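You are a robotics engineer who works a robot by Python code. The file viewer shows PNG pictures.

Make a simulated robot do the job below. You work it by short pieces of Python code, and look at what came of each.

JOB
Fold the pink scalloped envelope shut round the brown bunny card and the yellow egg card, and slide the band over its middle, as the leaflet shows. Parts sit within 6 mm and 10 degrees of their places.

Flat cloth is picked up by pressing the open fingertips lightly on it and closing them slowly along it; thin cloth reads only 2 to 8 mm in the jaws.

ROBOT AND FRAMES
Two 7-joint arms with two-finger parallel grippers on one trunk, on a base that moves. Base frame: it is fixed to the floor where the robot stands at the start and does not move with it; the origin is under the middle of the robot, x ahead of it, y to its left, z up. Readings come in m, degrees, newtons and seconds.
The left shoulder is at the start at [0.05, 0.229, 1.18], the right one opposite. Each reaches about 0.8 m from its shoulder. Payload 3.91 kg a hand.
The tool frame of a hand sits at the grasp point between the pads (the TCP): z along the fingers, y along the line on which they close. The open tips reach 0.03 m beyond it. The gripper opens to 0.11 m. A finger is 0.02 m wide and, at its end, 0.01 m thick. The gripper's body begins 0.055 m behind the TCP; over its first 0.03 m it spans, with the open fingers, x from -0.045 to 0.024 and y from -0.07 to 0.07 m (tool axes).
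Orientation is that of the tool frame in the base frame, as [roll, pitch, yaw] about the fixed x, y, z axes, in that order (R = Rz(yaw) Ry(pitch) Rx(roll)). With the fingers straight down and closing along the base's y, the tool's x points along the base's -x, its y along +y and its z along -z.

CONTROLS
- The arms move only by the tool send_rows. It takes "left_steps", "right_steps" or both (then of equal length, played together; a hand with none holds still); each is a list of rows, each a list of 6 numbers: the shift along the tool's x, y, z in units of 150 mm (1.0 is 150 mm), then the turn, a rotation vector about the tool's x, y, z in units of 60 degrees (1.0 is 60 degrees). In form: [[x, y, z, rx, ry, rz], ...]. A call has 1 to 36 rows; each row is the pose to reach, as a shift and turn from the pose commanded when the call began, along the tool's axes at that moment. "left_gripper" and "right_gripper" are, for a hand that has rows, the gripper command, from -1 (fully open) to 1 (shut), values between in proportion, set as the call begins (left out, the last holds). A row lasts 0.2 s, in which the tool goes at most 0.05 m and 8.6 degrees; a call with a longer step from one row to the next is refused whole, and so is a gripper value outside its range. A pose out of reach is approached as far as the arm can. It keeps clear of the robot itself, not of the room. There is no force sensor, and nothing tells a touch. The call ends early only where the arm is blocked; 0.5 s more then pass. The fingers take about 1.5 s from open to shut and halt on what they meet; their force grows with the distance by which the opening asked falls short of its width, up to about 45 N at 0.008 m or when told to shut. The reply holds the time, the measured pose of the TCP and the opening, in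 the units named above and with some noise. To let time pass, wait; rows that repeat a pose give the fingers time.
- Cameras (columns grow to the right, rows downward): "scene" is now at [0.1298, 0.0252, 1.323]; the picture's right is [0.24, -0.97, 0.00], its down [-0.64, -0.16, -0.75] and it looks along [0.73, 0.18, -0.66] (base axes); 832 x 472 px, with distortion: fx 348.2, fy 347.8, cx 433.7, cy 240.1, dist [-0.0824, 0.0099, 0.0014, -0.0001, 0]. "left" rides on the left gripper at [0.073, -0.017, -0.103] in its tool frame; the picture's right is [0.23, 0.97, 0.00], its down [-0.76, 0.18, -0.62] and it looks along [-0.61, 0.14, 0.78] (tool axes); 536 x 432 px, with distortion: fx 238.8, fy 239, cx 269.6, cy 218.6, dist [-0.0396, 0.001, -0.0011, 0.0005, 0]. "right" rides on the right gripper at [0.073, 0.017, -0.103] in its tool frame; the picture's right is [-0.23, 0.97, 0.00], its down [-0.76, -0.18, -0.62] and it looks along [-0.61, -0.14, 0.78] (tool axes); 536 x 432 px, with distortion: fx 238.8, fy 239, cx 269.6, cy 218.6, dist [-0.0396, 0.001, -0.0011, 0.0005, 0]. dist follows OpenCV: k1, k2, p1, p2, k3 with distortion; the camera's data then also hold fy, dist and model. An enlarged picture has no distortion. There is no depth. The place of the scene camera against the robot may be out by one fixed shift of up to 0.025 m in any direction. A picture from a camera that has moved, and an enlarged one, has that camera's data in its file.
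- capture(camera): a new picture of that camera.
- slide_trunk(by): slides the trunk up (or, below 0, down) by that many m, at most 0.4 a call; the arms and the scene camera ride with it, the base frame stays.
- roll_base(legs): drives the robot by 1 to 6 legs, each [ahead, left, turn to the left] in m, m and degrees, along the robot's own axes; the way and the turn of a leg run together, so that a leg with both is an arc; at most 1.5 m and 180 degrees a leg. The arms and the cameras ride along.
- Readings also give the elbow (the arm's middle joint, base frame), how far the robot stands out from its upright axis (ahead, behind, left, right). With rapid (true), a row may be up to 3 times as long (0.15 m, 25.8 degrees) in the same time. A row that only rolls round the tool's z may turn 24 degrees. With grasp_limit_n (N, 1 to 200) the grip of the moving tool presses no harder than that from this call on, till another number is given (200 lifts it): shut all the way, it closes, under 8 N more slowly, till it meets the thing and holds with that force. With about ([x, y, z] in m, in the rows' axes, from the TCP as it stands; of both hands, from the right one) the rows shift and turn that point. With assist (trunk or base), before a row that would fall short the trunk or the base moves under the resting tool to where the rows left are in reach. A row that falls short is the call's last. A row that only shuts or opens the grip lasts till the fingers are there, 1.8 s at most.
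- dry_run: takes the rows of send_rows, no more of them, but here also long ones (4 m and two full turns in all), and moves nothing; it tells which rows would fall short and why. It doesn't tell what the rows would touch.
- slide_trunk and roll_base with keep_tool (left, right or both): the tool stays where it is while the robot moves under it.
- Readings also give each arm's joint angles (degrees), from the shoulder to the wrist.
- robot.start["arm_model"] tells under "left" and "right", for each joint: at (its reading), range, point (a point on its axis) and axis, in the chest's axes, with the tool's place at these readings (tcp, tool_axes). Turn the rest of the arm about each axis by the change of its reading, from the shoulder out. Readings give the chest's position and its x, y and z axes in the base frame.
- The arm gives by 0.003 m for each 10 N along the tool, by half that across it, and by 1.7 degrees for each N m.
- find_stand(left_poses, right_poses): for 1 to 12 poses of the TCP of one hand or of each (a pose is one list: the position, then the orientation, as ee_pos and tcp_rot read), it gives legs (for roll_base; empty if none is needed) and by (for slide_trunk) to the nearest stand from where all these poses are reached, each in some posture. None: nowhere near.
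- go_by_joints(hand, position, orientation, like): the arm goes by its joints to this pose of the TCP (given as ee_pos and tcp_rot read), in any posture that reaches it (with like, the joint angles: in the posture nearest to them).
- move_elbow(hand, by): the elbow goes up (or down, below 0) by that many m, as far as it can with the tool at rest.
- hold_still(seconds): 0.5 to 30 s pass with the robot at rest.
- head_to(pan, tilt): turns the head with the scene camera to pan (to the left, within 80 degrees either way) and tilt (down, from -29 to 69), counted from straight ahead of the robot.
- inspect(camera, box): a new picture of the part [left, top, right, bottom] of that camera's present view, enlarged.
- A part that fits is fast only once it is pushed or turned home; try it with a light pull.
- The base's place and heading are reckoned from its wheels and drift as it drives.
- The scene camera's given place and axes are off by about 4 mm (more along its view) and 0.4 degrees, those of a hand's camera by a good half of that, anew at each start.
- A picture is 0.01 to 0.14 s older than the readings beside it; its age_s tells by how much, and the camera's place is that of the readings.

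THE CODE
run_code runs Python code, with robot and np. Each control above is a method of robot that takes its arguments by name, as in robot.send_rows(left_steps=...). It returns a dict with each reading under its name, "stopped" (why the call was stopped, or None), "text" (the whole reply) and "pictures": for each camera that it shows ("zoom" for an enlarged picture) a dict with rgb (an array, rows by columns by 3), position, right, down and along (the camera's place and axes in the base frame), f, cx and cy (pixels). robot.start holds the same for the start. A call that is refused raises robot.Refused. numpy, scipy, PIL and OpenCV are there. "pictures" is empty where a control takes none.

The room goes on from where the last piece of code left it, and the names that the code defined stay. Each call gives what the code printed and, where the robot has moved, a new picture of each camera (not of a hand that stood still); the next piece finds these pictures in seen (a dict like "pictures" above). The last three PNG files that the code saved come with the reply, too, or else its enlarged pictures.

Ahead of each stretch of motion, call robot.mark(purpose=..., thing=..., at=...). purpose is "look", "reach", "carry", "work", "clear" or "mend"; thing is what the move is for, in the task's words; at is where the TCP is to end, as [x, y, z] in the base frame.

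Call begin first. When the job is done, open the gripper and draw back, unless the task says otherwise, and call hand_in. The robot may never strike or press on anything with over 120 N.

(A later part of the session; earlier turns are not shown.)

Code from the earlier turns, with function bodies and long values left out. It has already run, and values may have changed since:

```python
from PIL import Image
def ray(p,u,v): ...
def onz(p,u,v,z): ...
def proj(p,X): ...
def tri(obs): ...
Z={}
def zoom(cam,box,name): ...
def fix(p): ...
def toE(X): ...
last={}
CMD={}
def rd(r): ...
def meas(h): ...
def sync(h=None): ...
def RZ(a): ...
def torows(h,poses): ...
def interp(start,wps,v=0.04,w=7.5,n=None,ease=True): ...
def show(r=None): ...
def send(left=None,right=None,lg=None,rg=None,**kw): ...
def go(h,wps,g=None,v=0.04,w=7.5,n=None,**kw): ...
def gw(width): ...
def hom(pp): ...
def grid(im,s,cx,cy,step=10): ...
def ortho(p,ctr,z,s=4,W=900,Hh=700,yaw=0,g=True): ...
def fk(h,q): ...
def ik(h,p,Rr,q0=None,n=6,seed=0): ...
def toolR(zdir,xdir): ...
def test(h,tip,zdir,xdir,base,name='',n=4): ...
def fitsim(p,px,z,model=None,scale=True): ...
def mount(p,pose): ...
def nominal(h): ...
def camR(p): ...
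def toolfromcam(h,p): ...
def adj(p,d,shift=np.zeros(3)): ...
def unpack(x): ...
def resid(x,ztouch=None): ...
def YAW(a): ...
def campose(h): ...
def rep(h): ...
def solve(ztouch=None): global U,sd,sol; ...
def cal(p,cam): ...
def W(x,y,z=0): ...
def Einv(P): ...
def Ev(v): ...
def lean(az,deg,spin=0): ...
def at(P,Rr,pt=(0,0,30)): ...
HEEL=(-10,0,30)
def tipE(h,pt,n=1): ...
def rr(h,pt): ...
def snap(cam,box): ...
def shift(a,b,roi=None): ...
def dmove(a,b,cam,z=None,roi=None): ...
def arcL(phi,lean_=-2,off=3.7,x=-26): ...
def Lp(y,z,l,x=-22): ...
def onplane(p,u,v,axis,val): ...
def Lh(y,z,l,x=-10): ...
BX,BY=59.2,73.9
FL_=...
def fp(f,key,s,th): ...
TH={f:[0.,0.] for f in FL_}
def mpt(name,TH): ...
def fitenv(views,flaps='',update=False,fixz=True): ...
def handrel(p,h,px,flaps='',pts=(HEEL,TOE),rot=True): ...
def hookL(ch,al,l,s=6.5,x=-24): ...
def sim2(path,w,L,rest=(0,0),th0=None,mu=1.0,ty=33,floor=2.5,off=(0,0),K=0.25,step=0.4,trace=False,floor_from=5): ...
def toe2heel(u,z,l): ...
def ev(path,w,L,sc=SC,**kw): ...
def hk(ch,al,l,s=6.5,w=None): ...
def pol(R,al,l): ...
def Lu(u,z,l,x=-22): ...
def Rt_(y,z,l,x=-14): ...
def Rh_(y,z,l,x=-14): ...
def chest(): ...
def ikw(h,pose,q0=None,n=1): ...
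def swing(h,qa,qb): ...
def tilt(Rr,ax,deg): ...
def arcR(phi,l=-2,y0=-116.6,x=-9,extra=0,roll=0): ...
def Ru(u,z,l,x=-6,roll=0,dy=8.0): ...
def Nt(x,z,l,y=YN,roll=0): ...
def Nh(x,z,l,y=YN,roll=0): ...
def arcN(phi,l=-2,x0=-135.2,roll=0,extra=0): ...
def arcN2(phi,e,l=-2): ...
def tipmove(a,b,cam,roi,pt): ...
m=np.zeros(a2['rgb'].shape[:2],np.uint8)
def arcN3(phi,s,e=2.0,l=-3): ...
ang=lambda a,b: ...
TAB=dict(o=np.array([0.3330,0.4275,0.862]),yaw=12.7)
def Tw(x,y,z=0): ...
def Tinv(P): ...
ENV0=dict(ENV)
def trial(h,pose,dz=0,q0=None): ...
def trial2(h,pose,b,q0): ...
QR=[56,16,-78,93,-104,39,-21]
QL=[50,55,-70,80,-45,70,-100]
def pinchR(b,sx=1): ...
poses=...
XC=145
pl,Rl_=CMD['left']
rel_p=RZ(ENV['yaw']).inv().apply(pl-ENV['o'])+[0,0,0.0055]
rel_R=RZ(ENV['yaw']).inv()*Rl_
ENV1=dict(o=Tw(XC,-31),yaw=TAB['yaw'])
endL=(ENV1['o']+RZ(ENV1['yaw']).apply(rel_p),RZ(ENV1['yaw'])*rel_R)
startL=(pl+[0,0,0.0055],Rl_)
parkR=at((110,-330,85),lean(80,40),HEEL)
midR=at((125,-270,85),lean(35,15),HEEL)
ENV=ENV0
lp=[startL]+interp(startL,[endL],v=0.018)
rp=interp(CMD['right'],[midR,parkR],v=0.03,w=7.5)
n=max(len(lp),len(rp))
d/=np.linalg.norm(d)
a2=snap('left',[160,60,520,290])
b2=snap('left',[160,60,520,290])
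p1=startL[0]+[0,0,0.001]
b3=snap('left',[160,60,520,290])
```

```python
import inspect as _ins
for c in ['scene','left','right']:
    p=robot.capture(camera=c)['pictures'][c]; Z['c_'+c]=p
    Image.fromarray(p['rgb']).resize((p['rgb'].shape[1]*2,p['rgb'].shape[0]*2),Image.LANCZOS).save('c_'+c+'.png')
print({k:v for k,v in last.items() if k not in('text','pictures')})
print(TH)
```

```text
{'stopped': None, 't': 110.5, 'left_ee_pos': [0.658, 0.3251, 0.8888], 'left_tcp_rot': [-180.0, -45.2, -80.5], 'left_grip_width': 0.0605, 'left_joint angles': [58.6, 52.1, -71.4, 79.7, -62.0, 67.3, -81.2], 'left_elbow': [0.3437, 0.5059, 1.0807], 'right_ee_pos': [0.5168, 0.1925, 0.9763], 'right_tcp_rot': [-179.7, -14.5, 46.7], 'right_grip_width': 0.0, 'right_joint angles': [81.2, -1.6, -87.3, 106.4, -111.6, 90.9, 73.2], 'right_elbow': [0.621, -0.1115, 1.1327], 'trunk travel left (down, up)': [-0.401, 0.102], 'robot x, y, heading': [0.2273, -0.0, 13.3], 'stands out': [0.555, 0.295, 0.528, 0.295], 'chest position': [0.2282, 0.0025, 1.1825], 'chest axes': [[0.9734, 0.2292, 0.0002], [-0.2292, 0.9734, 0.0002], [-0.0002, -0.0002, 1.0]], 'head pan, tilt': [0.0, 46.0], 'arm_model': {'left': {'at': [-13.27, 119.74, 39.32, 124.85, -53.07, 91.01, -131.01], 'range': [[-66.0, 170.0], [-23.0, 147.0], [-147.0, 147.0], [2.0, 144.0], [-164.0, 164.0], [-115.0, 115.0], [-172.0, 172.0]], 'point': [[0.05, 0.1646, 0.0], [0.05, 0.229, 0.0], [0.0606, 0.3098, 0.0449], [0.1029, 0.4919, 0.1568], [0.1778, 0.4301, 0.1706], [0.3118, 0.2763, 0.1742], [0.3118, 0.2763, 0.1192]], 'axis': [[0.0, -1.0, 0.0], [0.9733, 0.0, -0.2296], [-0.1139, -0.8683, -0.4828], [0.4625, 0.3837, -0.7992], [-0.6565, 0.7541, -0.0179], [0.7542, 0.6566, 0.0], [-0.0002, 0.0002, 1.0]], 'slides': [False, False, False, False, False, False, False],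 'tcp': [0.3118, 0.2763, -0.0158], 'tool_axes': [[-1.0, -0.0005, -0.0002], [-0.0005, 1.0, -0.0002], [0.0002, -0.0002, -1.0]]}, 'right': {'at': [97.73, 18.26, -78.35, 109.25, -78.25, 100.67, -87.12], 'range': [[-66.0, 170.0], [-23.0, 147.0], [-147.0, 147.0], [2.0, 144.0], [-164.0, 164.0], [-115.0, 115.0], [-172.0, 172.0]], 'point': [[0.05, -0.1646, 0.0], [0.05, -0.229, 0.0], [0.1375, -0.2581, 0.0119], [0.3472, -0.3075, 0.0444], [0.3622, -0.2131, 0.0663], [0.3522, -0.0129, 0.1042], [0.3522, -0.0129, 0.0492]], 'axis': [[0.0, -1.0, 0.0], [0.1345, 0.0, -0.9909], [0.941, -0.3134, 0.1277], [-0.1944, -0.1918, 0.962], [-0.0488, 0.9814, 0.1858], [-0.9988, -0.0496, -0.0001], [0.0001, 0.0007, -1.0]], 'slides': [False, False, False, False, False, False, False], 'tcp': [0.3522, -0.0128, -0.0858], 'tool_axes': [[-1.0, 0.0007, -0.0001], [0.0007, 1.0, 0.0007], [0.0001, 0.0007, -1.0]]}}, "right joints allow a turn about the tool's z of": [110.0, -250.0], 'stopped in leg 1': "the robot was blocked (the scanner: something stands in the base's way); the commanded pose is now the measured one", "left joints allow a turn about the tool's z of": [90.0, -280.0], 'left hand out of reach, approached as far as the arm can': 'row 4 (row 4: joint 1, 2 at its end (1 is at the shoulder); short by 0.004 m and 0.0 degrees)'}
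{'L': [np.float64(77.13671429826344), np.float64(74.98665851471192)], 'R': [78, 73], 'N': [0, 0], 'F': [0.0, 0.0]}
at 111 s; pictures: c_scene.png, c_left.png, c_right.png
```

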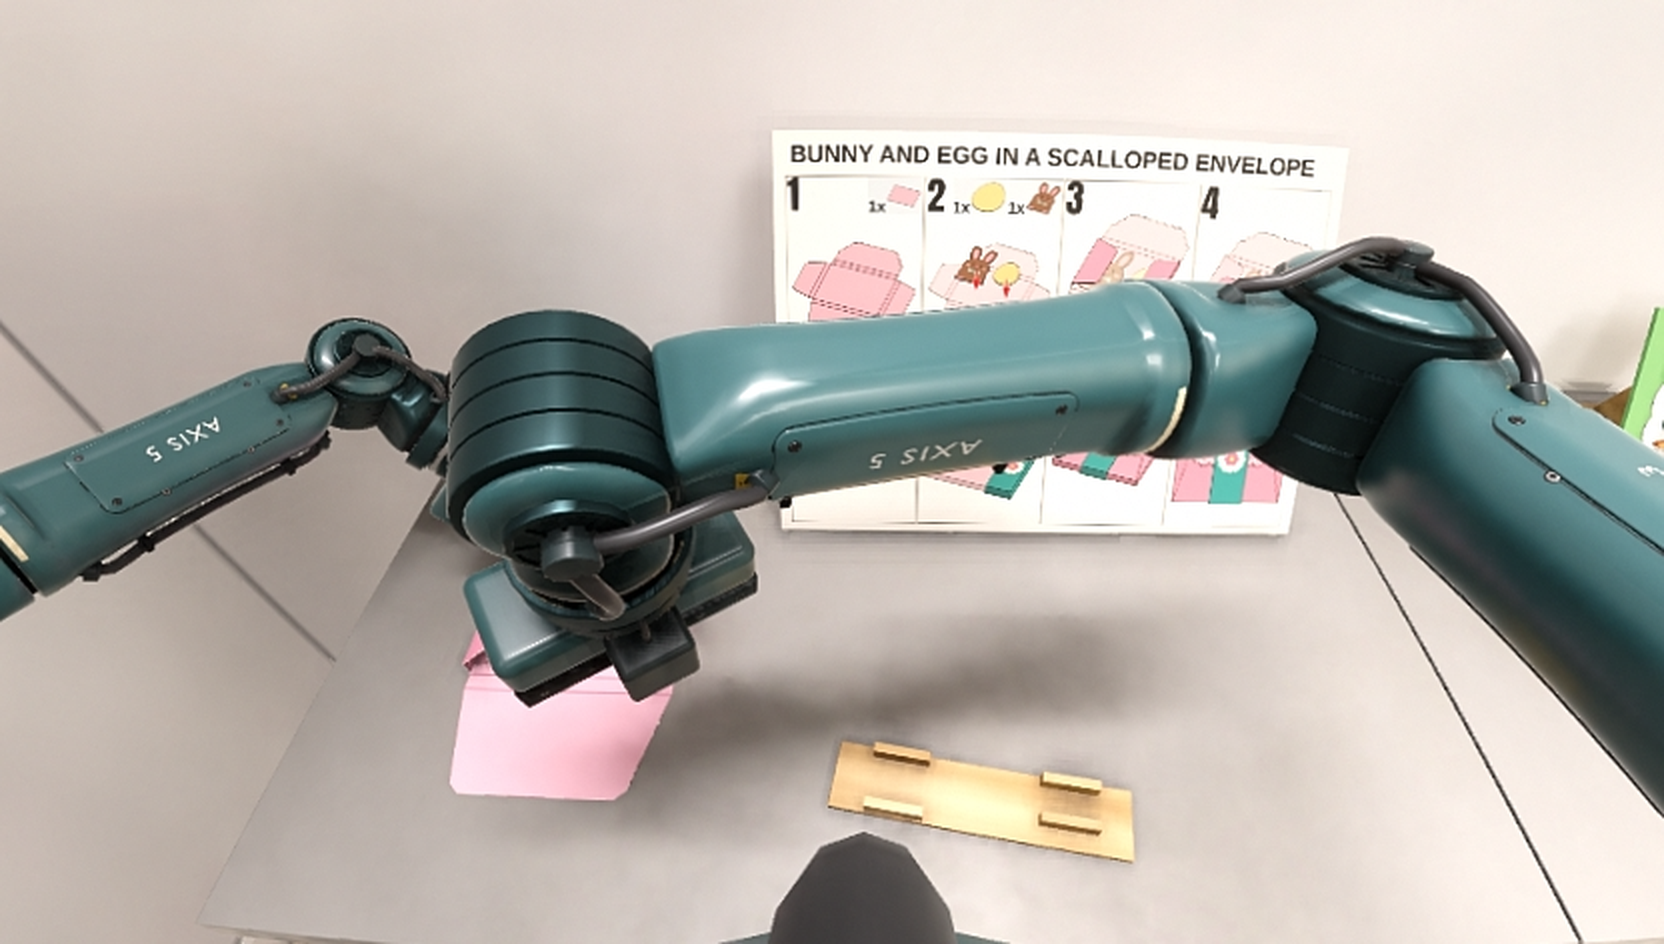

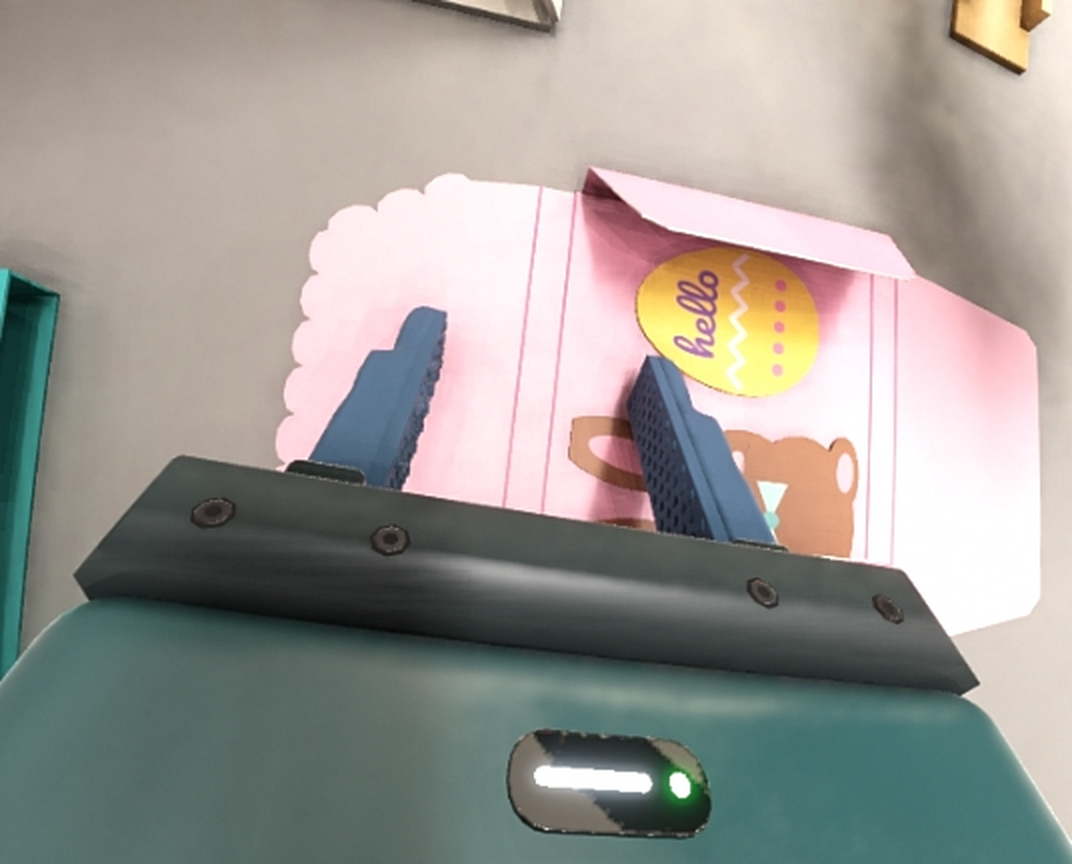

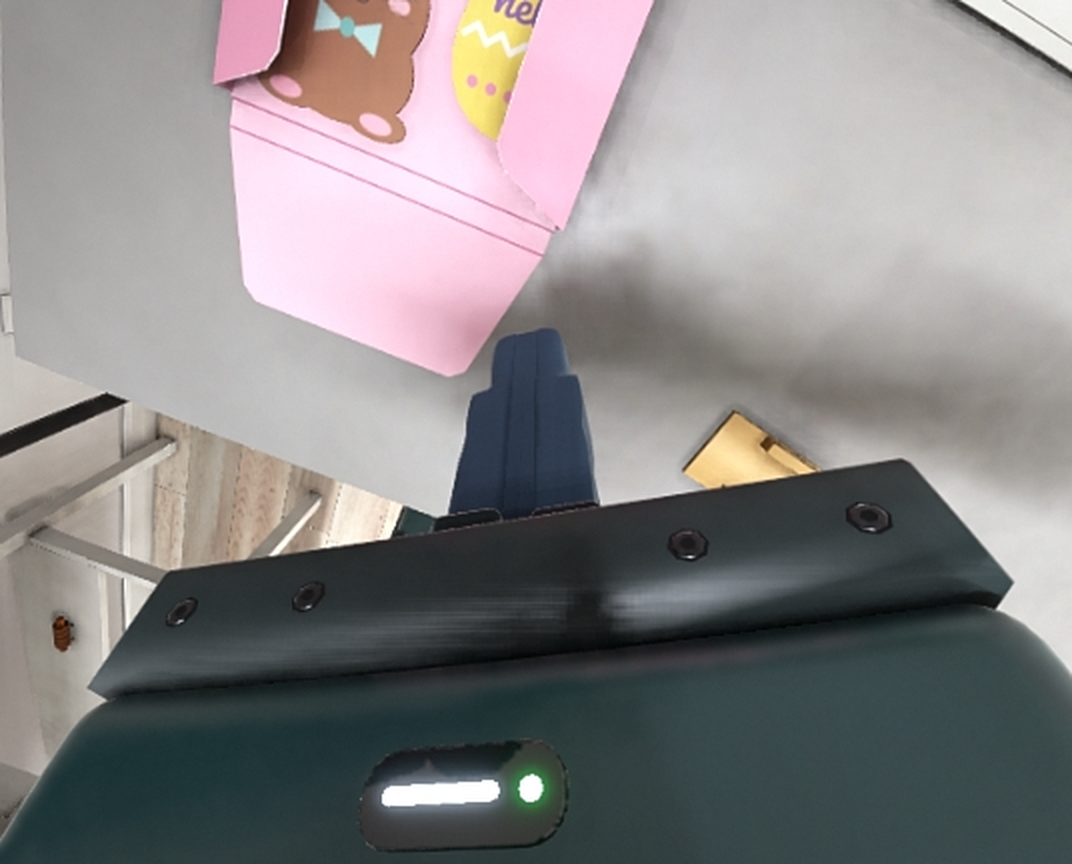

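```python
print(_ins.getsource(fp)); print(BX,BY); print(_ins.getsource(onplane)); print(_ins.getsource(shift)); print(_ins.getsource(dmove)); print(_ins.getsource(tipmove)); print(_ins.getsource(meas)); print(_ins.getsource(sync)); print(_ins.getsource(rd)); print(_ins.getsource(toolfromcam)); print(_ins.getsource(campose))
p=zoom('left',[125,60,536,340],'a'); print(p['rgb'].shape)
p=zoom('right',[90,0,350,200],'b'); print(p['rgb'].shape)
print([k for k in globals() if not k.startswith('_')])
```

```text
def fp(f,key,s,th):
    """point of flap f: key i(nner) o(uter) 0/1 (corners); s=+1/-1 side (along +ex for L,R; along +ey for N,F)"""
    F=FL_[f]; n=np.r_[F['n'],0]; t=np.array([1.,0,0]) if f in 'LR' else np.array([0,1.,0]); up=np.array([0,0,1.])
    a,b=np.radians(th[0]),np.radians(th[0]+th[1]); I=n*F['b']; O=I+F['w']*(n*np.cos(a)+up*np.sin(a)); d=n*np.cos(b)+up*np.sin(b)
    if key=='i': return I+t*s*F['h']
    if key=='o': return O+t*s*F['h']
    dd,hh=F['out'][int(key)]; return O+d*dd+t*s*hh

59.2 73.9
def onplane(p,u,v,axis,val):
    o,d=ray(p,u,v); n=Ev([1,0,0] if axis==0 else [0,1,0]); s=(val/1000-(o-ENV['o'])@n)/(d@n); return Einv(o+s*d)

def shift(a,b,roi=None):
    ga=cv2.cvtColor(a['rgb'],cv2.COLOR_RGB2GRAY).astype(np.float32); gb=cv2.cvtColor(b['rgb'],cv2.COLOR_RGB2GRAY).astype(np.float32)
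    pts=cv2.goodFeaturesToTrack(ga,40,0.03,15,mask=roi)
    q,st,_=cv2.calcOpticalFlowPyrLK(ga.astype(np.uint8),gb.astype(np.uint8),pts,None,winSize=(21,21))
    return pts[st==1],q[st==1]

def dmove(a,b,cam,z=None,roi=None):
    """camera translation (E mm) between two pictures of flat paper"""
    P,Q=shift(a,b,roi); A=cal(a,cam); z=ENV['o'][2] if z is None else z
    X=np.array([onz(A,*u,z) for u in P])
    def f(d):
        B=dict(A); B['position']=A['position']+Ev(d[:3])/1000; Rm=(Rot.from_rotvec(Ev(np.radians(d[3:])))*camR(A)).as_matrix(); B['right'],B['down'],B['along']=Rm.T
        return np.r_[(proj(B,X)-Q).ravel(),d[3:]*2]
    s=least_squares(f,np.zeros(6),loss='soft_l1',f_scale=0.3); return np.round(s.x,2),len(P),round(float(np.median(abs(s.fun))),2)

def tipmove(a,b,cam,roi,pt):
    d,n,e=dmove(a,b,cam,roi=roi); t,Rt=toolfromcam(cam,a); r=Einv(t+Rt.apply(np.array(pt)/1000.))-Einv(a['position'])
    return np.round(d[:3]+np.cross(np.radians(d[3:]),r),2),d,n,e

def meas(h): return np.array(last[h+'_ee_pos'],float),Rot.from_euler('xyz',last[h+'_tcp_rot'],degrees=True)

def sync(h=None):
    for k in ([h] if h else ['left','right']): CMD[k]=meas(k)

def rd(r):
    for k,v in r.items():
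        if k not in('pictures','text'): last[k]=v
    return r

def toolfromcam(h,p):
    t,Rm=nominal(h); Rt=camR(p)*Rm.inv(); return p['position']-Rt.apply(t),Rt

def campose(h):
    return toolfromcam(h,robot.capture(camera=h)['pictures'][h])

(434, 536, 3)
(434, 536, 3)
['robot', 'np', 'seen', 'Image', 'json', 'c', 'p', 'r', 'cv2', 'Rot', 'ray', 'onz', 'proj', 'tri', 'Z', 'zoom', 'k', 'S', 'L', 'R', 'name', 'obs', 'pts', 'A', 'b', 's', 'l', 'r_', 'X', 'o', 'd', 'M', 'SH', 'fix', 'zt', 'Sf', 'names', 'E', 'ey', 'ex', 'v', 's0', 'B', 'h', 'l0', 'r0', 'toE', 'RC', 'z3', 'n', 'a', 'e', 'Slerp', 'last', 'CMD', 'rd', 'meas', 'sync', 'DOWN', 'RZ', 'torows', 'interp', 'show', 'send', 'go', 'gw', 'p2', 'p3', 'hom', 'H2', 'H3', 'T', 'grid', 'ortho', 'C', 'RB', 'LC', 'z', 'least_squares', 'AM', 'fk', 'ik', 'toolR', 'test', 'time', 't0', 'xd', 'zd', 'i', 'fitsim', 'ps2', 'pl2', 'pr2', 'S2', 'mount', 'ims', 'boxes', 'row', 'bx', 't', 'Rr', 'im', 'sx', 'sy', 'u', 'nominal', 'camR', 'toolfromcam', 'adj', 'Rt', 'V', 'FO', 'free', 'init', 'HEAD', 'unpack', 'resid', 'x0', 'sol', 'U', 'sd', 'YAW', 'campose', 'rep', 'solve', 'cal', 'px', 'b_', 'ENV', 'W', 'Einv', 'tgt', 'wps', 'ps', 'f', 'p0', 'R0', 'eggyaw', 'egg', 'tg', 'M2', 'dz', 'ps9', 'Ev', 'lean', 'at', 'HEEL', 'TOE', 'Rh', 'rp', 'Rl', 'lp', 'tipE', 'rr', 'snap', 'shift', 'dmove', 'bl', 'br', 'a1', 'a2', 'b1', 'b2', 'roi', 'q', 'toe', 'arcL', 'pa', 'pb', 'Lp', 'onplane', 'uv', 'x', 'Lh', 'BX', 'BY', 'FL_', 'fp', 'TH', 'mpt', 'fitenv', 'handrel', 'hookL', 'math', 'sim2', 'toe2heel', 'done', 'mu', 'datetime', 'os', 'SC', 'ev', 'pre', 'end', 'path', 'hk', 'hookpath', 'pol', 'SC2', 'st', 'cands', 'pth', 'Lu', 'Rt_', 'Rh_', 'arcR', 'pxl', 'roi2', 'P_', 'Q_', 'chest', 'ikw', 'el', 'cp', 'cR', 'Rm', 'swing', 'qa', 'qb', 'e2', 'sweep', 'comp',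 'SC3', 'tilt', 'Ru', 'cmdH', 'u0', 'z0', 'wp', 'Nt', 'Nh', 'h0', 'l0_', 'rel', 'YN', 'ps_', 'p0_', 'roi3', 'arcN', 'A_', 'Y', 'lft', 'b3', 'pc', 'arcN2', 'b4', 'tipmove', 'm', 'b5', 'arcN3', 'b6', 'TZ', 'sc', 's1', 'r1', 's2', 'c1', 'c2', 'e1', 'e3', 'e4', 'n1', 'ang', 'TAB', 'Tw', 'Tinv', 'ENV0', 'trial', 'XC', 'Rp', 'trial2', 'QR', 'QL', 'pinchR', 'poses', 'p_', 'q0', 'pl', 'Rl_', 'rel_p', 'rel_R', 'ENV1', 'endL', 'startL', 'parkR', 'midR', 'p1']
at 111 s; pictures: a.png, b.png
```

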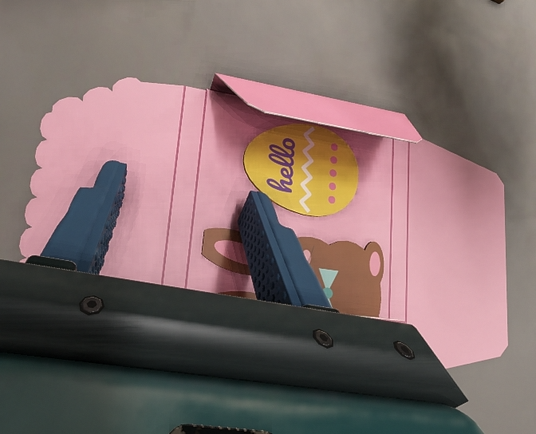

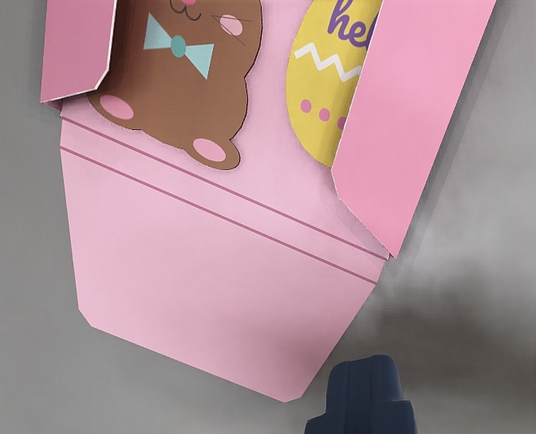

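```python
print(FL_)
pxr={'NL':(62.5,117),'No+':(61,147.5),'No-':(377,283),'NR':(386,260),'N0+':(79,309),'N1+':(92,326),'N1-':(285,402.5),'N0-':(301,398),'Ro-':(396,258.5),'R0-':(337,198),'R1-':(331,171),'Lo-':(40.5,102),'L0-':(96,90),'L1-':(109,72)}
pxl={'FR':(207,90),'Fo-':(185,86),'No-':(409.5,141),'N0-':(495,173),'N1-':(504,183),'N1+':(508,343),'N0+':(500,356),'Ro+':(216,73.5),'R0+':(246,104),'R1+':(266,113),'R1-':(421,141)}
x=fitenv([(Z['b'],'right',pxr),(Z['a'],'left',pxl)],'LR',update=True)
print(ENV, Tinv(ENV['o']), ENV['yaw']-TAB['yaw'])
Image.fromarray(np.hstack([ortho(cal(Z['a'],'left'),W(0,0),0.8645,4,700,700,ENV['yaw']),ortho(cal(Z['b'],'right'),W(0,0),0.8645,4,700,700,ENV['yaw'])])).save('o.png')
handrel(Z['a'],'left',pxl,'R',pts=[(-10,-35,30),(-10,35,30),HEEL])
```

```text
{'L': {'n': (0, 1), 'b': 73.9, 'w': 10.8, 'h': 57.7, 'out': [(35.7, 46.0), (41.1, 39.4)]}, 'R': {'n': (0, -1), 'b': 73.9, 'w': 10.8, 'h': 57.7, 'out': [(35.7, 46.0), (41.1, 39.4)]}, 'N': {'n': (-1, 0), 'b': 59.2, 'w': 11.7, 'h': 73.1, 'out': [(65.7, 57.3), (71.4, 50.9)]}, 'F': {'n': (1, 0), 'b': 59.2, 'w': 13.2, 'h': 73.3, 'out': [(26, 72), (70, 40)]}}
shift [-16.69  23.87   1.26] cams [ 0.8 -0.3  0.2 -0.8  0.3  1. ] rms 2.57 {'L': array([79.4, 72. ]), 'R': array([73.1, 68.2])} sd [1.8 2.2 1.2 1.4]
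{'o': array([0.5961, 0.2999, 0.862 ]), 'yaw': np.float64(12.594615069495129)} [ 228.5922 -182.3602    0.    ] -0.10538493050487041
env off [ 0.71  0.19 -0.58 -0.35 -0.23  0.24] rms 3.72 {'R': array([68.4, 73.1])} tool pts [[101.7, -7.2, -1.8], [31.9, -3.1, -1.5], [66.8, -5.1, -1.7]]
at 111 s; pictures: o.png
```

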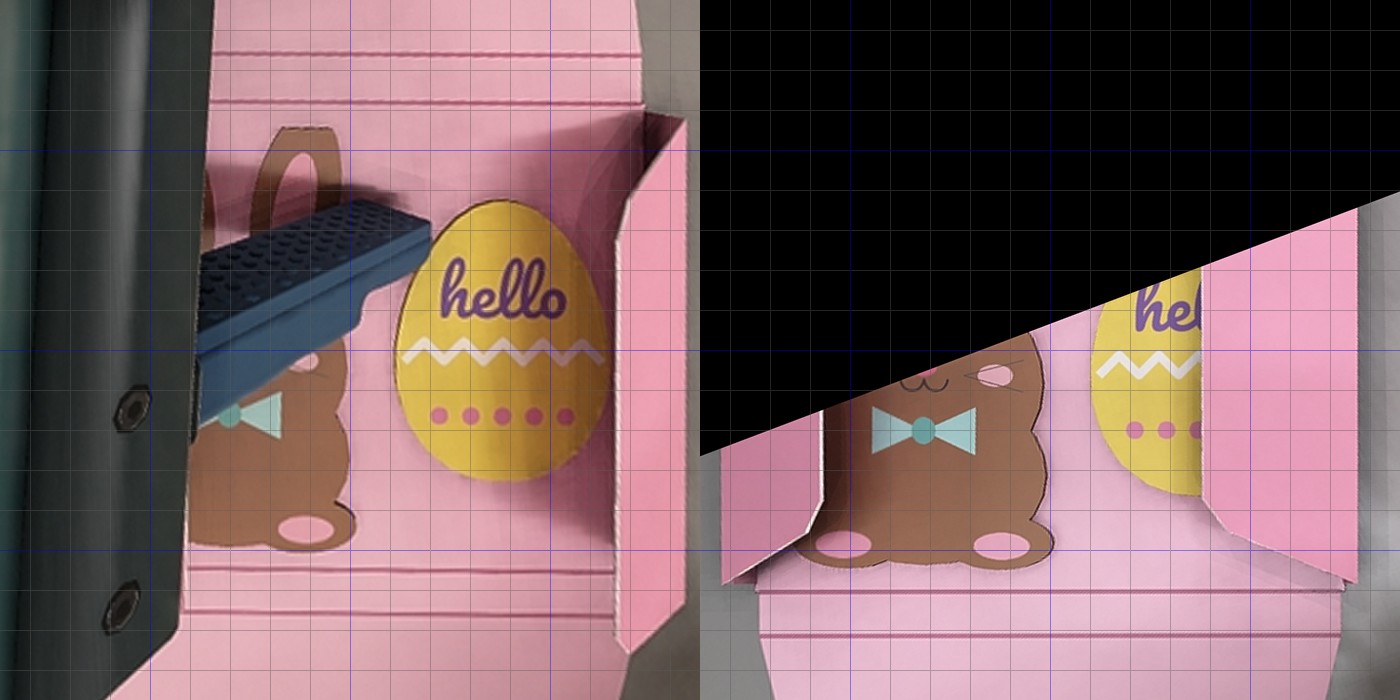

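```python
def resid_(p,cam,px):
    q=cal(p,cam)
    for k,uv in px.items():
        m=mpt(k,TH); X=onz(q,*uv,W(*m)[2]); print(cam,k,np.round(m,1),np.round(Einv(X)-m,1))
resid_(Z['a'],'left',pxl); resid_(Z['b'],'right',pxr)
print({k:v for k,v in Z['a'].items() if k!='rgb'})
print({k:v for k,v in Z['c_left'].items() if k!='rgb'})
```

```text
left FR [ 59.2 -73.9   0. ] [ 1.5 -0.6  0. ]
left Fo- [ 72.4 -73.3   0. ] [ 0.8 -0.9  0. ]
left No- [-70.9 -73.1   0. ] [1.1 5.  0. ]
left N0- [-136.6  -57.3    0. ] [ 2.5 -0.5  0. ]
left N1- [-142.3  -50.9    0. ] [ 1.3 -1.2  0. ]
left N1+ [-142.3   50.9    0. ] [ 2.5 -1.7  0. ]
left N0+ [-136.6   57.3    0. ] [ 3.  -0.1  0. ]
left Ro+ [ 57.7 -77.   10.3] [ 0.9 -0.4  0. ]
left R0+ [ 46.  -49.2  32.6] [2.4 0.5 0. ]
left R1+ [ 39.4 -45.   36. ] [0.8 0.9 0. ]
left R1- [-39.4 -45.   36. ] [ 1.2 -0.5  0. ]
right NL [-59.2  73.9   0. ] [-1.2  0.3  0. ]
right No+ [-70.9  73.1   0. ] [-0.8  0.6  0. ]
right No- [-70.9 -73.1   0. ] [-0.2  0.3  0. ]
right NR [-59.2 -73.9   0. ] [-1.3  1.   0. ]
right N0+ [-136.6   57.3    0. ] [-0.5  0.7  0. ]
right N1+ [-142.3   50.9    0. ] [-0.5 -0.1  0. ]
right N1- [-142.3  -50.9    0. ] [-0.6  0.6  0. ]
right N0- [-136.6  -57.3    0. ] [-0.7 -0.   0. ]
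right Ro- [-57.7 -77.   10.3] [-0.4  0.1  0. ]
right R0- [-46.  -49.2  32.6] [-0.9  0.6  0. ]
right R1- [-39.4 -45.   36. ] [-0.4  0.8  0. ]
right Lo- [-57.7  75.9  10.6] [-0.6  0.3 -0. ]
right L0- [-46.   44.5  27.7] [-0.9  0.7  0. ]
right L1- [-39.4  39.8  30.3] [-0.7  0.2 -0. ]
{'position': array([0.674 , 0.3484, 1.0129]), 'right': array([-0.934 , -0.3189,  0.1609]), 'down': array([-0.337 ,  0.9361, -0.1009]), 'along': array([-0.1185, -0.1485, -0.9818]), 'f': 293.6, 'cx': 183.8, 'cy': 241.3, 'age_s': 0.115}
{'position': array([0.674 , 0.3484, 1.0129]), 'right': array([-0.934 , -0.3189,  0.1609]), 'down': array([-0.337 ,  0.9361, -0.1009]), 'along': array([-0.1185, -0.1485, -0.9818]), 'f': 238.8, 'cx': 269.6, 'cy': 218.6, 'fy': 239.0, 'dist': array([-0.0396,  0.001 , -0.0011,  0.0005,  0.    ]), 'model': 'radial', 'age_s': 0.115}
at 111 s; pictures: none, as the robot has not moved
```

```python
pxl.pop('No-')
x=fitenv([(Z['b'],'right',pxr),(Z['a'],'left',pxl)],'LR',update=True)
print(ENV, Tinv(ENV['o']), ENV['yaw']-TAB['yaw'])
q=cal(Z['c_right'],'right')
for uv in [(14/2,355/2),(4/2,100/2),(430/2,505/2),(130/2,402/2)]: print('right',np.round(Tinv(onz(q,*uv,0.8613)),1))
q=cal(Z['c_scene'],'scene')
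for uv in [(199/2,922/2),(333/2,662/2),(430/2,500/2),(765/2,941/2)]: print('scene',np.round(Tinv(onz(q,*uv,0.8613)),1))
zoom('scene',[60,230,400,472],'s')
ENVa=dict(ENV)
pin0=at((0,44,17),lean(-90,45),HEEL)
ENV.update(o=Tw(145,-31),yaw=TAB['yaw']); pin1=at((0,44,17),lean(-90,45),HEEL); ENV.update(ENVa)
q=None
for P in (pin0,pin1): print(trial('left',P))
print(Tinv(parkR[0]),len(rp))
```

```text
shift [ 0.19 -0.34 -0.01] cams [ 1.  -0.5  0.  -1.   0.5  0.7] rms 1.32 {'L': array([79.1, 72.2]), 'R': array([75. , 66.7])} sd [1.8 2.2 1.2 1.4]
{'o': array([0.5964, 0.2996, 0.862 ]), 'yaw': np.float64(12.584081384104602)} [ 228.7842 -182.7033    0.    ] -0.11591861589539754
right [ 3.   0.3 -0.7]
right [131.5  -1.4  -0.7]
right [   7.4 -244.8   -0.7]
right [  1.6 -68.1  -0.7]
scene [-0.6 -0.3 -0.7]
scene [171.4   2.8  -0.7]
scene [331.6  -1.4  -0.7]
scene [   9.4 -333.1   -0.7]
(array([ 51.,  68., -66.,  96., -60.,  64., -80.]), np.float64(0.0), array([-43., 120., 243.]))
(array([  21.,   88.,  -45.,   90.,  -44.,   72., -107.]), np.float64(0.0), array([-129.,  147.,  302.]))
[ 107.9817 -341.4466  114.4092] 14
at 111 s; pictures: s.png
```

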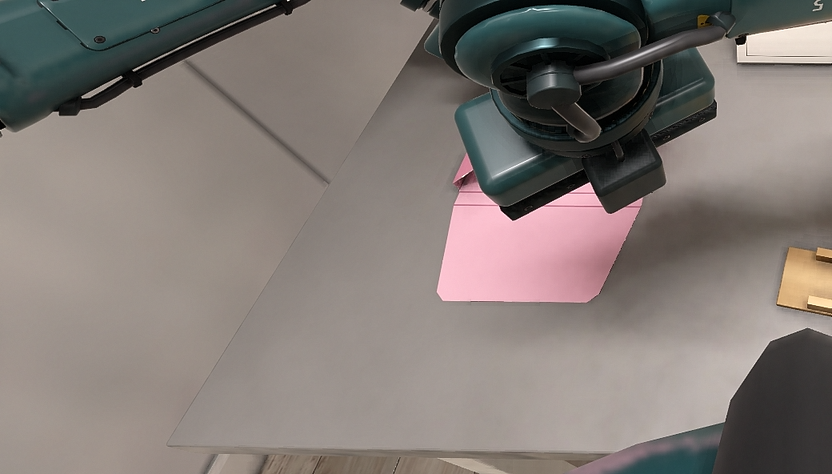

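```python
h0=Einv(CMD['left'][0]+CMD['left'][1].apply(np.array(HEEL)/1000.)); print(h0)
robot.mark(purpose='mend',thing='pink scalloped envelope',at=[float(v) for v in pin0[0]])
l1=[at((h0[0],h0[1]-1,6),CMD['left'][1],HEEL),at((h0[0]-8,h0[1],18),CMD['left'][1],HEEL)]
send(left=l1,right=rp[6:8])
l2=interp(CMD['left'],[Lh(8,27,45,25),Lh(20,26,45,0),Lh(44,17,45,0)],v=0.018)
print(len(l2))
send(left=l2,right=interp(CMD['right'],rp[8:],v=0.04,w=7.5),lg=-1,grasp_limit_n=5)
rr('left',HEEL)
zoom('left',[100,60,536,400],'a');zoom('scene',[180,240,380,400],'s')
```

```text
[66.1434 -1.2233 -3.    ]
6
left tip read [ 0.3 44.7 16.4] cam [ 0.9 43.6 17.4] cmd [-0. 44. 17.] roterr(E) [ 0.2  -0.14  0.16] w 0.1098 [53.4, 68.8, -69.2, 96.4, -59.1, 63.0, -79.8]
at 114 s; pictures: scene, right, left, a.png, s.png
```

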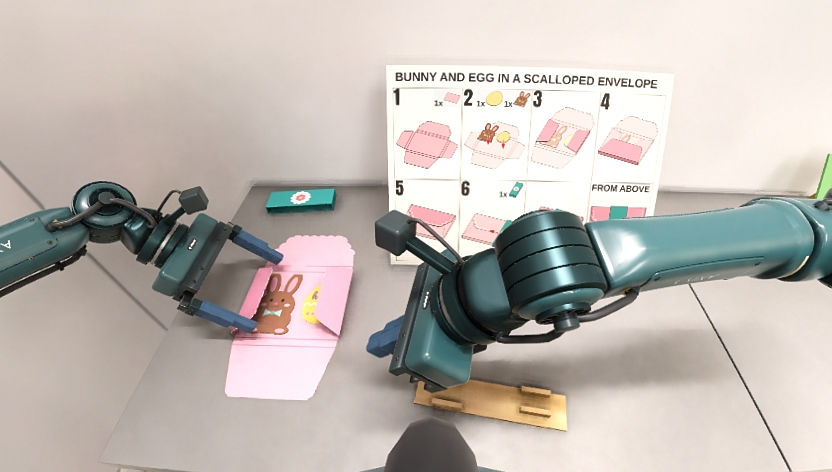

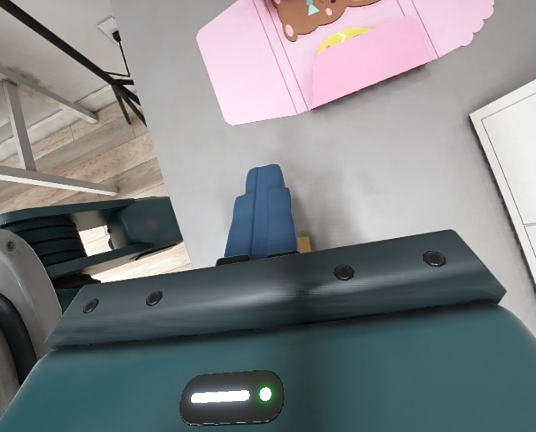

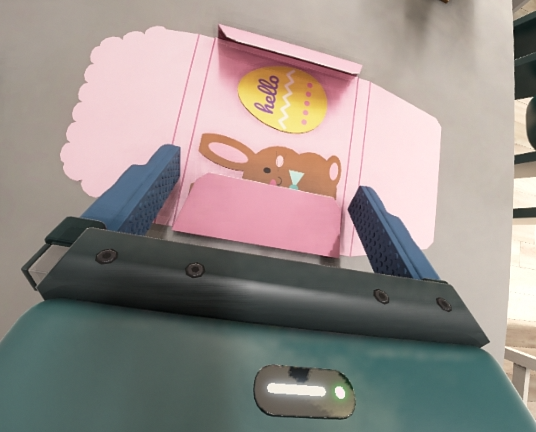

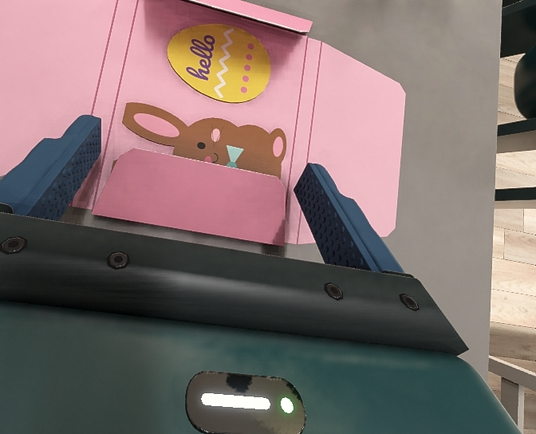

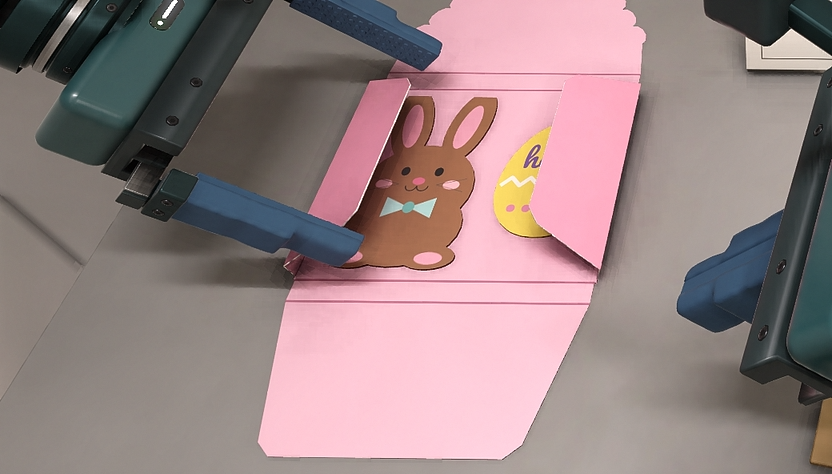

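```python
robot.mark(purpose='reach',thing='pink scalloped envelope',at=[float(v) for v in pin0[0]])
send(left=[CMD['left']],lg=gw(0.088),grasp_limit_n=5)
rr('left',HEEL)
zoom('left',[50,10,470,300],'a');zoom('scene',[180,240,380,400],'s')
```

```text
left tip read [ 0.3 44.8 16.3] cam [ 0.9 43.6 17.3] cmd [-0. 44. 17.] roterr(E) [ 0.2  -0.14  0.16] w 0.0937 [53.4, 68.8, -69.2, 96.4, -59.1, 63.0, -79.8]
at 115 s; pictures: scene, left, a.png, s.png
```

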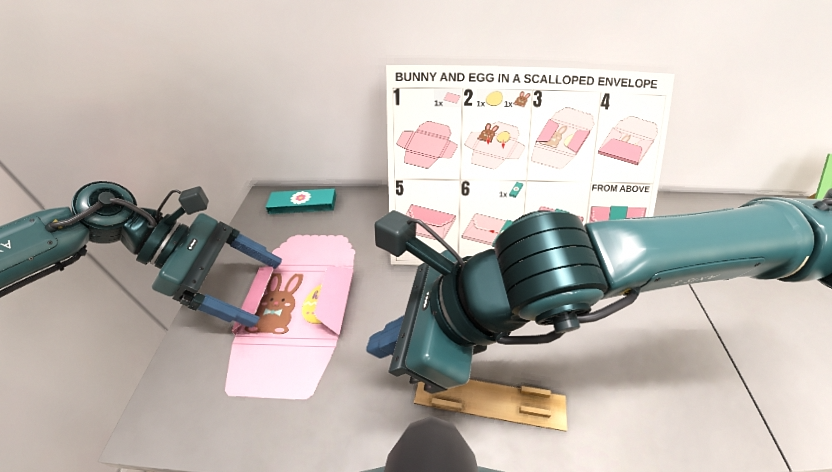

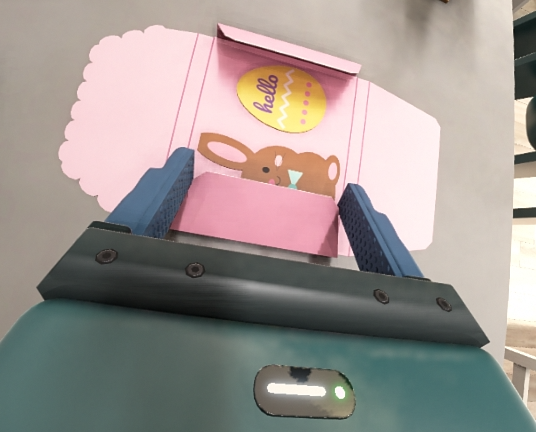

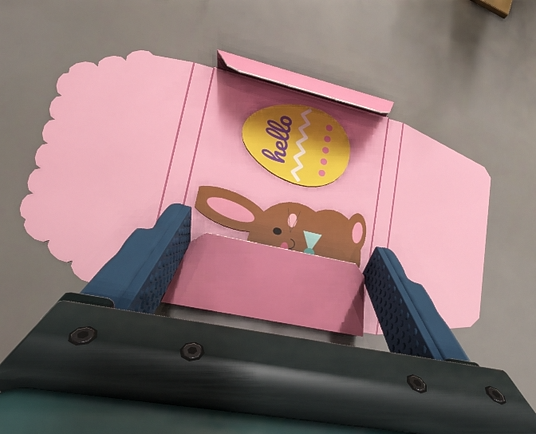

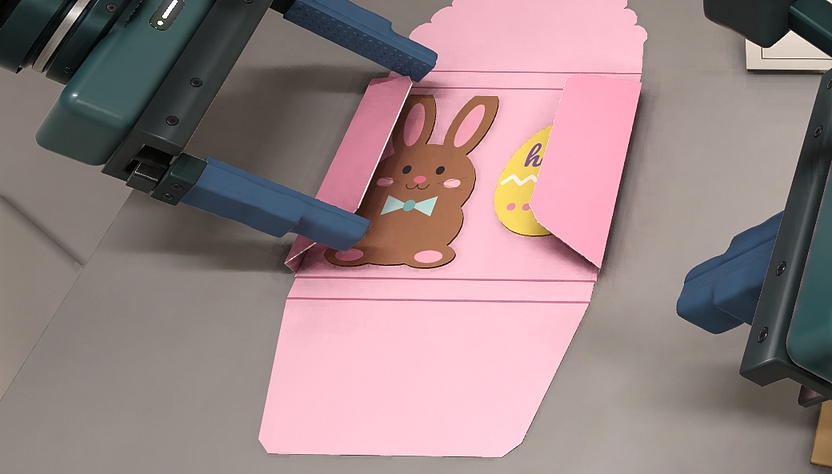

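```python
Z['a0']=Z['a']
robot.mark(purpose='carry',thing='pink scalloped envelope',at=[float(v) for v in pin1[0]])
pin1=(pin1[0]-Ev([1.0,0,0])/1000+np.array([0,0,0.0005]),pin1[1])
dp=interp(CMD['left'],[pin1],v=0.016); print(len(dp))
send(left=dp[:4])
rr('left',HEEL)
zoom('left',[50,10,470,300],'a');zoom('scene',[150,250,370,430],'s')
```

```text
12
left tip read [-27.3  93.2  18.1] cam [-27.4  91.6  18.8] cmd [-27.5  92.9  17.2] roterr(E) [ 0.1  -0.21  0.19] w 0.0937 [49.7, 76.4, -67.9, 96.7, -54.0, 64.9, -88.0]
at 117 s; pictures: scene, left, a.png, s.png
```

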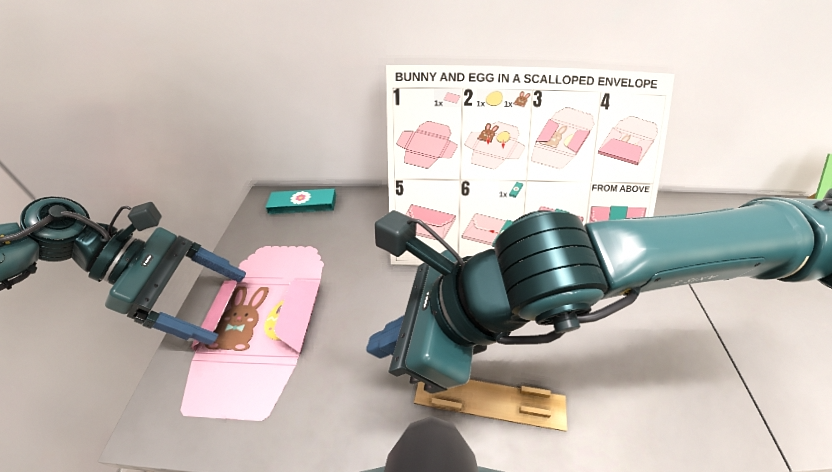

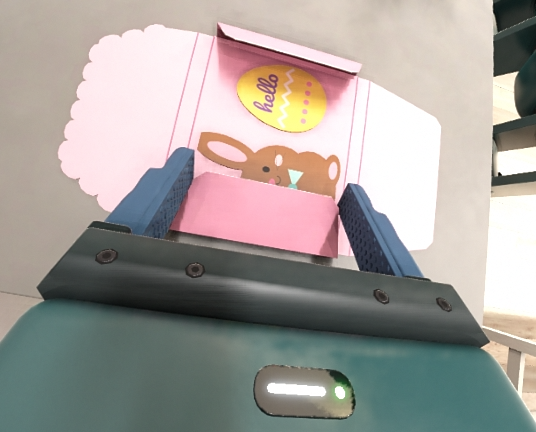

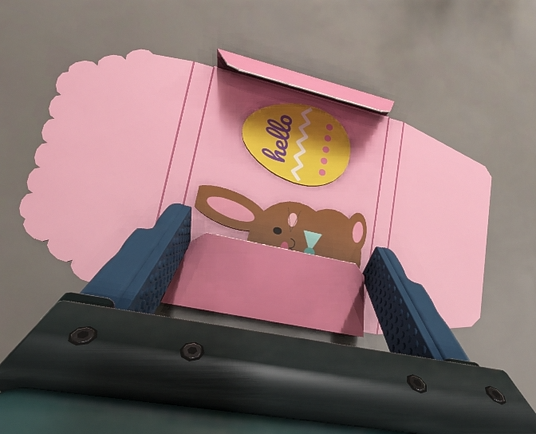

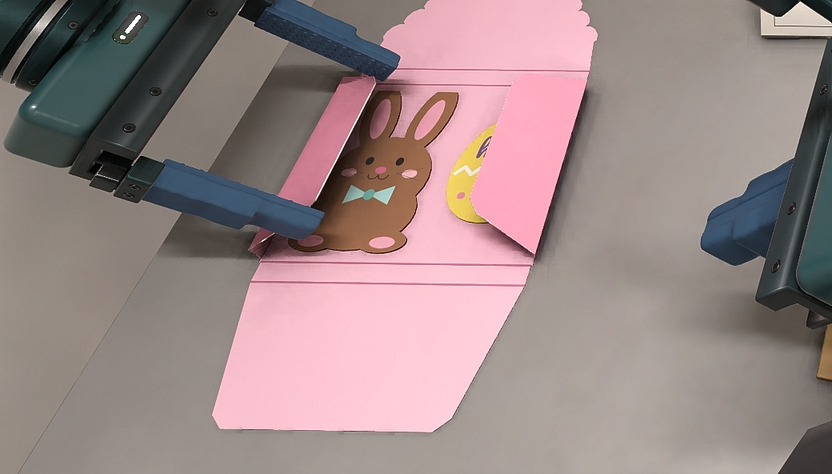

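```python
ENV.update(o=Tw(145,-31),yaw=TAB['yaw'])
print(QR,QL)
for it in (poses.items() if isinstance(poses,dict) else enumerate(poses)):
    k,v=it; print(k, v if not isinstance(v,tuple) else [ (np.round(Tinv(a[0])) if isinstance(a,tuple) else (a if isinstance(a,str) else type(a))) for a in v])
print(np.round(Tinv(np.array(last['chest position']))))
ENV.update(ENVa)
```

```text
[56, 16, -78, 93, -104, 39, -21] [50, 55, -70, 80, -45, 70, -100]
0 ['right', 'hold', array([213., -64.,  25.]), <class 'list'>]
1 ['right', 'holdN', array([139., -69.,  34.]), <class 'list'>]
2 ['right', 'band', array([ 165., -141.,   49.]), <class 'list'>]
3 ['left', 'near', array([40., 37., -8.]), <class 'list'>]
4 ['left', 'top', array([115.,  19.,  82.]), <class 'list'>]
5 ['left', 'far', array([278.,  37.,  -8.]), <class 'list'>]
6 ['left', 'pinch20', array([180.,  40.,   7.]), <class 'list'>]
7 ['left', 'pinch10', array([185.,  42.,   7.]), <class 'list'>]
8 ['left', 'fetch', array([ 461., -122.,   33.]), <class 'list'>]
[-196. -391.  321.]
at 117 s; pictures: none, as the robot has not moved
```

```python
ENV.update(o=Tw(145,-31),yaw=TAB['yaw'])
def pinchR2(b,pitch=0,sx=1):
    z=np.array([np.sin(np.radians(b))*np.cos(np.radians(pitch)),-np.cos(np.radians(b))*np.cos(np.radians(pitch)),-np.sin(np.radians(pitch))])
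    x=sx*np.array([np.cos(np.radians(b)),np.sin(np.radians(b)),0]); return toolR(Ev(z),Ev(x))
for stand in [(-196,-391,0.6,0),(-196,-391,0.6,-0.1),(-196,-391,10,-0.1),(-196,-391,10,-0.15),(-196,-391,18,-0.15)]:
    print('stand',stand)
    for nm,P,bs in [('nearlo',(-115,40,-55),(10,25)),('pinchN',(-20,40,7),(10,25)),('farlo',(115,40,-55),(25,40)),('pinchF',(25,42,7),(10,25)),('out',(25,147,7),(25,40))]:
        for b in bs:
            print('  ',nm,b,trial2('left',at(P,pinchR2(b)),stand,[30,70,-60,60,-40,80,-20]))
    for nm,P,Rr in [('hold',(34,-8,0),lean(90,55)),('holdN',(-30,-25,13),lean(90,55)),('band',(0,-182,8),lean(90,45)),('band2',(0,0,18),lean(90,45))]:
        print('   R',nm,trial2('right',at(P,Rr,HEEL),stand,QR))
ENV.update(ENVa)
```

```text
stand (-196, -391, 0.6, 0)
   nearlo 10    2   70  -60   56   -1  101  -60 e0 el [-136  125  198]
   nearlo 25   -9   74  -57   66   14   91  -67 e0 el [-158  133  220]
   pinchN 10   16   71  -57   59   -3   98  -44 e0 el [-110  128  213]
   pinchN 25    0   79  -51   72   12   84  -52 e0 el [-140  140  244]
   farlo 25   37   40  -57    7  -11  105  -39 e1 el [ 11  27 129]
   farlo 40   13   55  -41   49    0   73  -41 e0 el [-93  86 138]
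   pinchF 10   27   65  -63   49   -5  101  -39 e0 el [-75 113 193]
   pinchF 25    4   72  -44   65    3   83  -43 e0 el [-128  130  211]
   out 25   30   57  -61   16    0  114  -37 e2 el [-52  93 168]
   out 40    0   70  -38   48   11   89  -41 e0 el [-136  127  203]
   R hold   60  -17  -89   59 -101   30  -21 e0 el [ 106 -502  176]
   R holdN   57  -12  -90   78 -124   35    2 e0 el [ 106 -531  156]
   R band   60   11  -87  102 -118   47    0 e0 el [ 126 -661  169]
   R band2   64  -22  -90   61 -110   42   -5 e0 el [ 106 -477  200]
stand (-196, -391, 0.6, -0.1)
   nearlo 10    2   90  -65   79    8   96  -61 e0 el [-142  149  203]
   nearlo 25    2   95  -75   87   24   90  -71 e0 el [-147  149  227]
   pinchN 10   10   88  -50   77    4   93  -39 e0 el [-134  148  195]
   pinchN 25   15   97  -67   89   21   82  -52 e0 el [-149  148  239]
   farlo 25   26   65  -50   55   -3   82  -29 e0 el [-76 115  95]
   farlo 40    4   71  -34   74    8   62  -37 e0 el [-127  130  112]
   pinchF 10   20   79  -49   69   -2   94  -29 e0 el [-114  141  156]
   pinchF 25   11   90  -54   83   17   79  -43 e0 el [-138  149  208]
   out 25    8   77  -34   50    1  100  -28 e0 el [-124  139  145]
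   out 40   11   92  -62   69   30   85  -45 e0 el [-142  149  215]
   R hold   75  -16  -89   69  -98   34   -7 e0 el [ 138 -511  144]
   R holdN   75  -12  -90   86 -116   37   15 e0 el [ 144 -530  142]
   R band   77   12  -87  108 -106   49    8 e0 el [ 157 -661  154]
   R band2   82  -22  -90   68  -98   44    1 e0 el [ 132 -480  184]
stand (-196, -391, 10, -0.1)
   nearlo 10   15   79  -58   76   -5   94  -43 e0 el [-211  146  153]
   nearlo 25    4   87  -58   86   11   83  -55 e0 el [-228  150  189]
   pinchN 10   36   73  -61   72   -7   93  -26 e0 el [-169  144  142]
   pinchN 25   12   82  -44   85    2   76  -33 e0 el [-214  149  169]
   farlo 25   44   52  -62   46   -9   85  -25 e0 el [-79  99  79]
   farlo 40   26   59  -46   67   -7   62  -27 e0 el [-146  115   73]
   pinchF 10   46   66  -67   62   -8   95  -23 e0 el [-128  134  127]
   pinchF 25   24   74  -47   78   -3   76  -25 e0 el [-186  143  135]
   out 25   43   66  -62   44   -5  100  -23 e0 el [-133  134  124]
   out 40   14   76  -37   65    1   78  -26 e0 el [-202  143  138]
   R hold   75   -4  -89   79 -109   34    6 e0 el [ 179 -514  143]
   R holdN   74   -2  -88   94 -125   41   25 e0 el [ 180 -524  136]
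   R band   75   22  -84  116 -113   52   15 e0 el [ 191 -657  144]
   R band2   83  -10  -90   78 -105   45   13 e0 el [ 174 -479  186]
stand (-196, -391, 10, -0.15)
   nearlo 10   11   87  -52   84   -1   93  -41 e0 el [-223  151  142]
   nearlo 25   11   96  -64   93   14   82  -53 e0 el [-235  150  184]
   pinchN 10   37   78  -56   78   -6   91  -20 e0 el [-184  149  113]
   pinchN 25   16   89  -45   91    7   75  -30 e0 el [-223  152  156]
   farlo 25   45   58  -60   57   -9   80  -20 e0 el [-99 117  51]
   farlo 40   25   65  -42   76   -7   58  -21 e0 el [-160  128   47]
   pinchF 10   49   70  -64   69   -8   93  -16 e0 el [-142  142   97]
   pinchF 25   23   79  -42   84   -2   74  -20 e0 el [-199  148  110]
   out 25   44   72  -58   52   -4   97  -17 e0 el [-153  144   97]
   out 40   12   83  -34   72    6   76  -23 e0 el [-213  150  124]
   R hold   83   -3  -88   81 -104   36    9 e0 el [ 187 -514  133]
   R holdN   84   -2  -88   95 -118   40   28 e0 el [ 190 -522  139]
   R band   83   22  -82  117 -105   53   17 e0 el [ 198 -655  135]
   R band2   91  -10  -89   78  -97   46   13 e0 el [ 175 -479  177]
stand (-196, -391, 18, -0.15)
   nearlo 10   35   76  -64   80   -9   93  -30 e0 el [-254  143   97]
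   nearlo 25   12   84  -49   90    0   79  -37 e0 el [-293  141  127]
   pinchN 10   51   65  -64   72  -12   93  -14 e0 el [-191  140   84]
   pinchN 25   34   74  -51   86   -7   74  -16 e0 el [-248  143   95]
   farlo 25   55   44  -67   46  -13   84  -18 e0 el [-95  98  43]
   farlo 40   40   53  -51   68  -15   60  -16 e0 el [-164  113   26]
   pinchF 10   57   56  -67   61  -13   95  -12 e0 el [-144  129   77]
   pinchF 25   42   66  -53   78  -12   75  -12 e0 el [-207  138   73]
   out 25   60   58  -69   43   -8   99  -15 e0 el [-149  134   86]
   out 40   40   70  -51   66   -6   76  -14 e0 el [-224  141   85]
   R hold   82    6  -87   89 -112   38   18 e0 el [ 219 -511  126]
   R holdN   82    6  -86  102 -124   45   35 e0 el [ 219 -512  128]
   R band   81   31  -80  124 -110   55   23 e0 el [ 226 -648  130]
   R band2   91   -1  -89   86 -103   47   21 e0 el [ 209 -473  177]
at 117 s; pictures: none, as the robot has not moved
```

```python
send(left=interp(CMD['left'],[pin1],v=0.02))
rr('left',HEEL)
zoom('left',[50,10,470,300],'a');zoom('scene',[60,270,330,472],'s')
```

```text
left tip read [-84.4 194.1  17.4] cam [-84.2 195.   17.2] cmd [-85.2 195.5  17.5] roterr(E) [ 0.1  -0.14  0.04] w 0.0936 [43.2, 88.9, -68.2, 90.6, -43.2, 71.6, -107.4]
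at 119 s; pictures: scene, left, a.png, s.png
```

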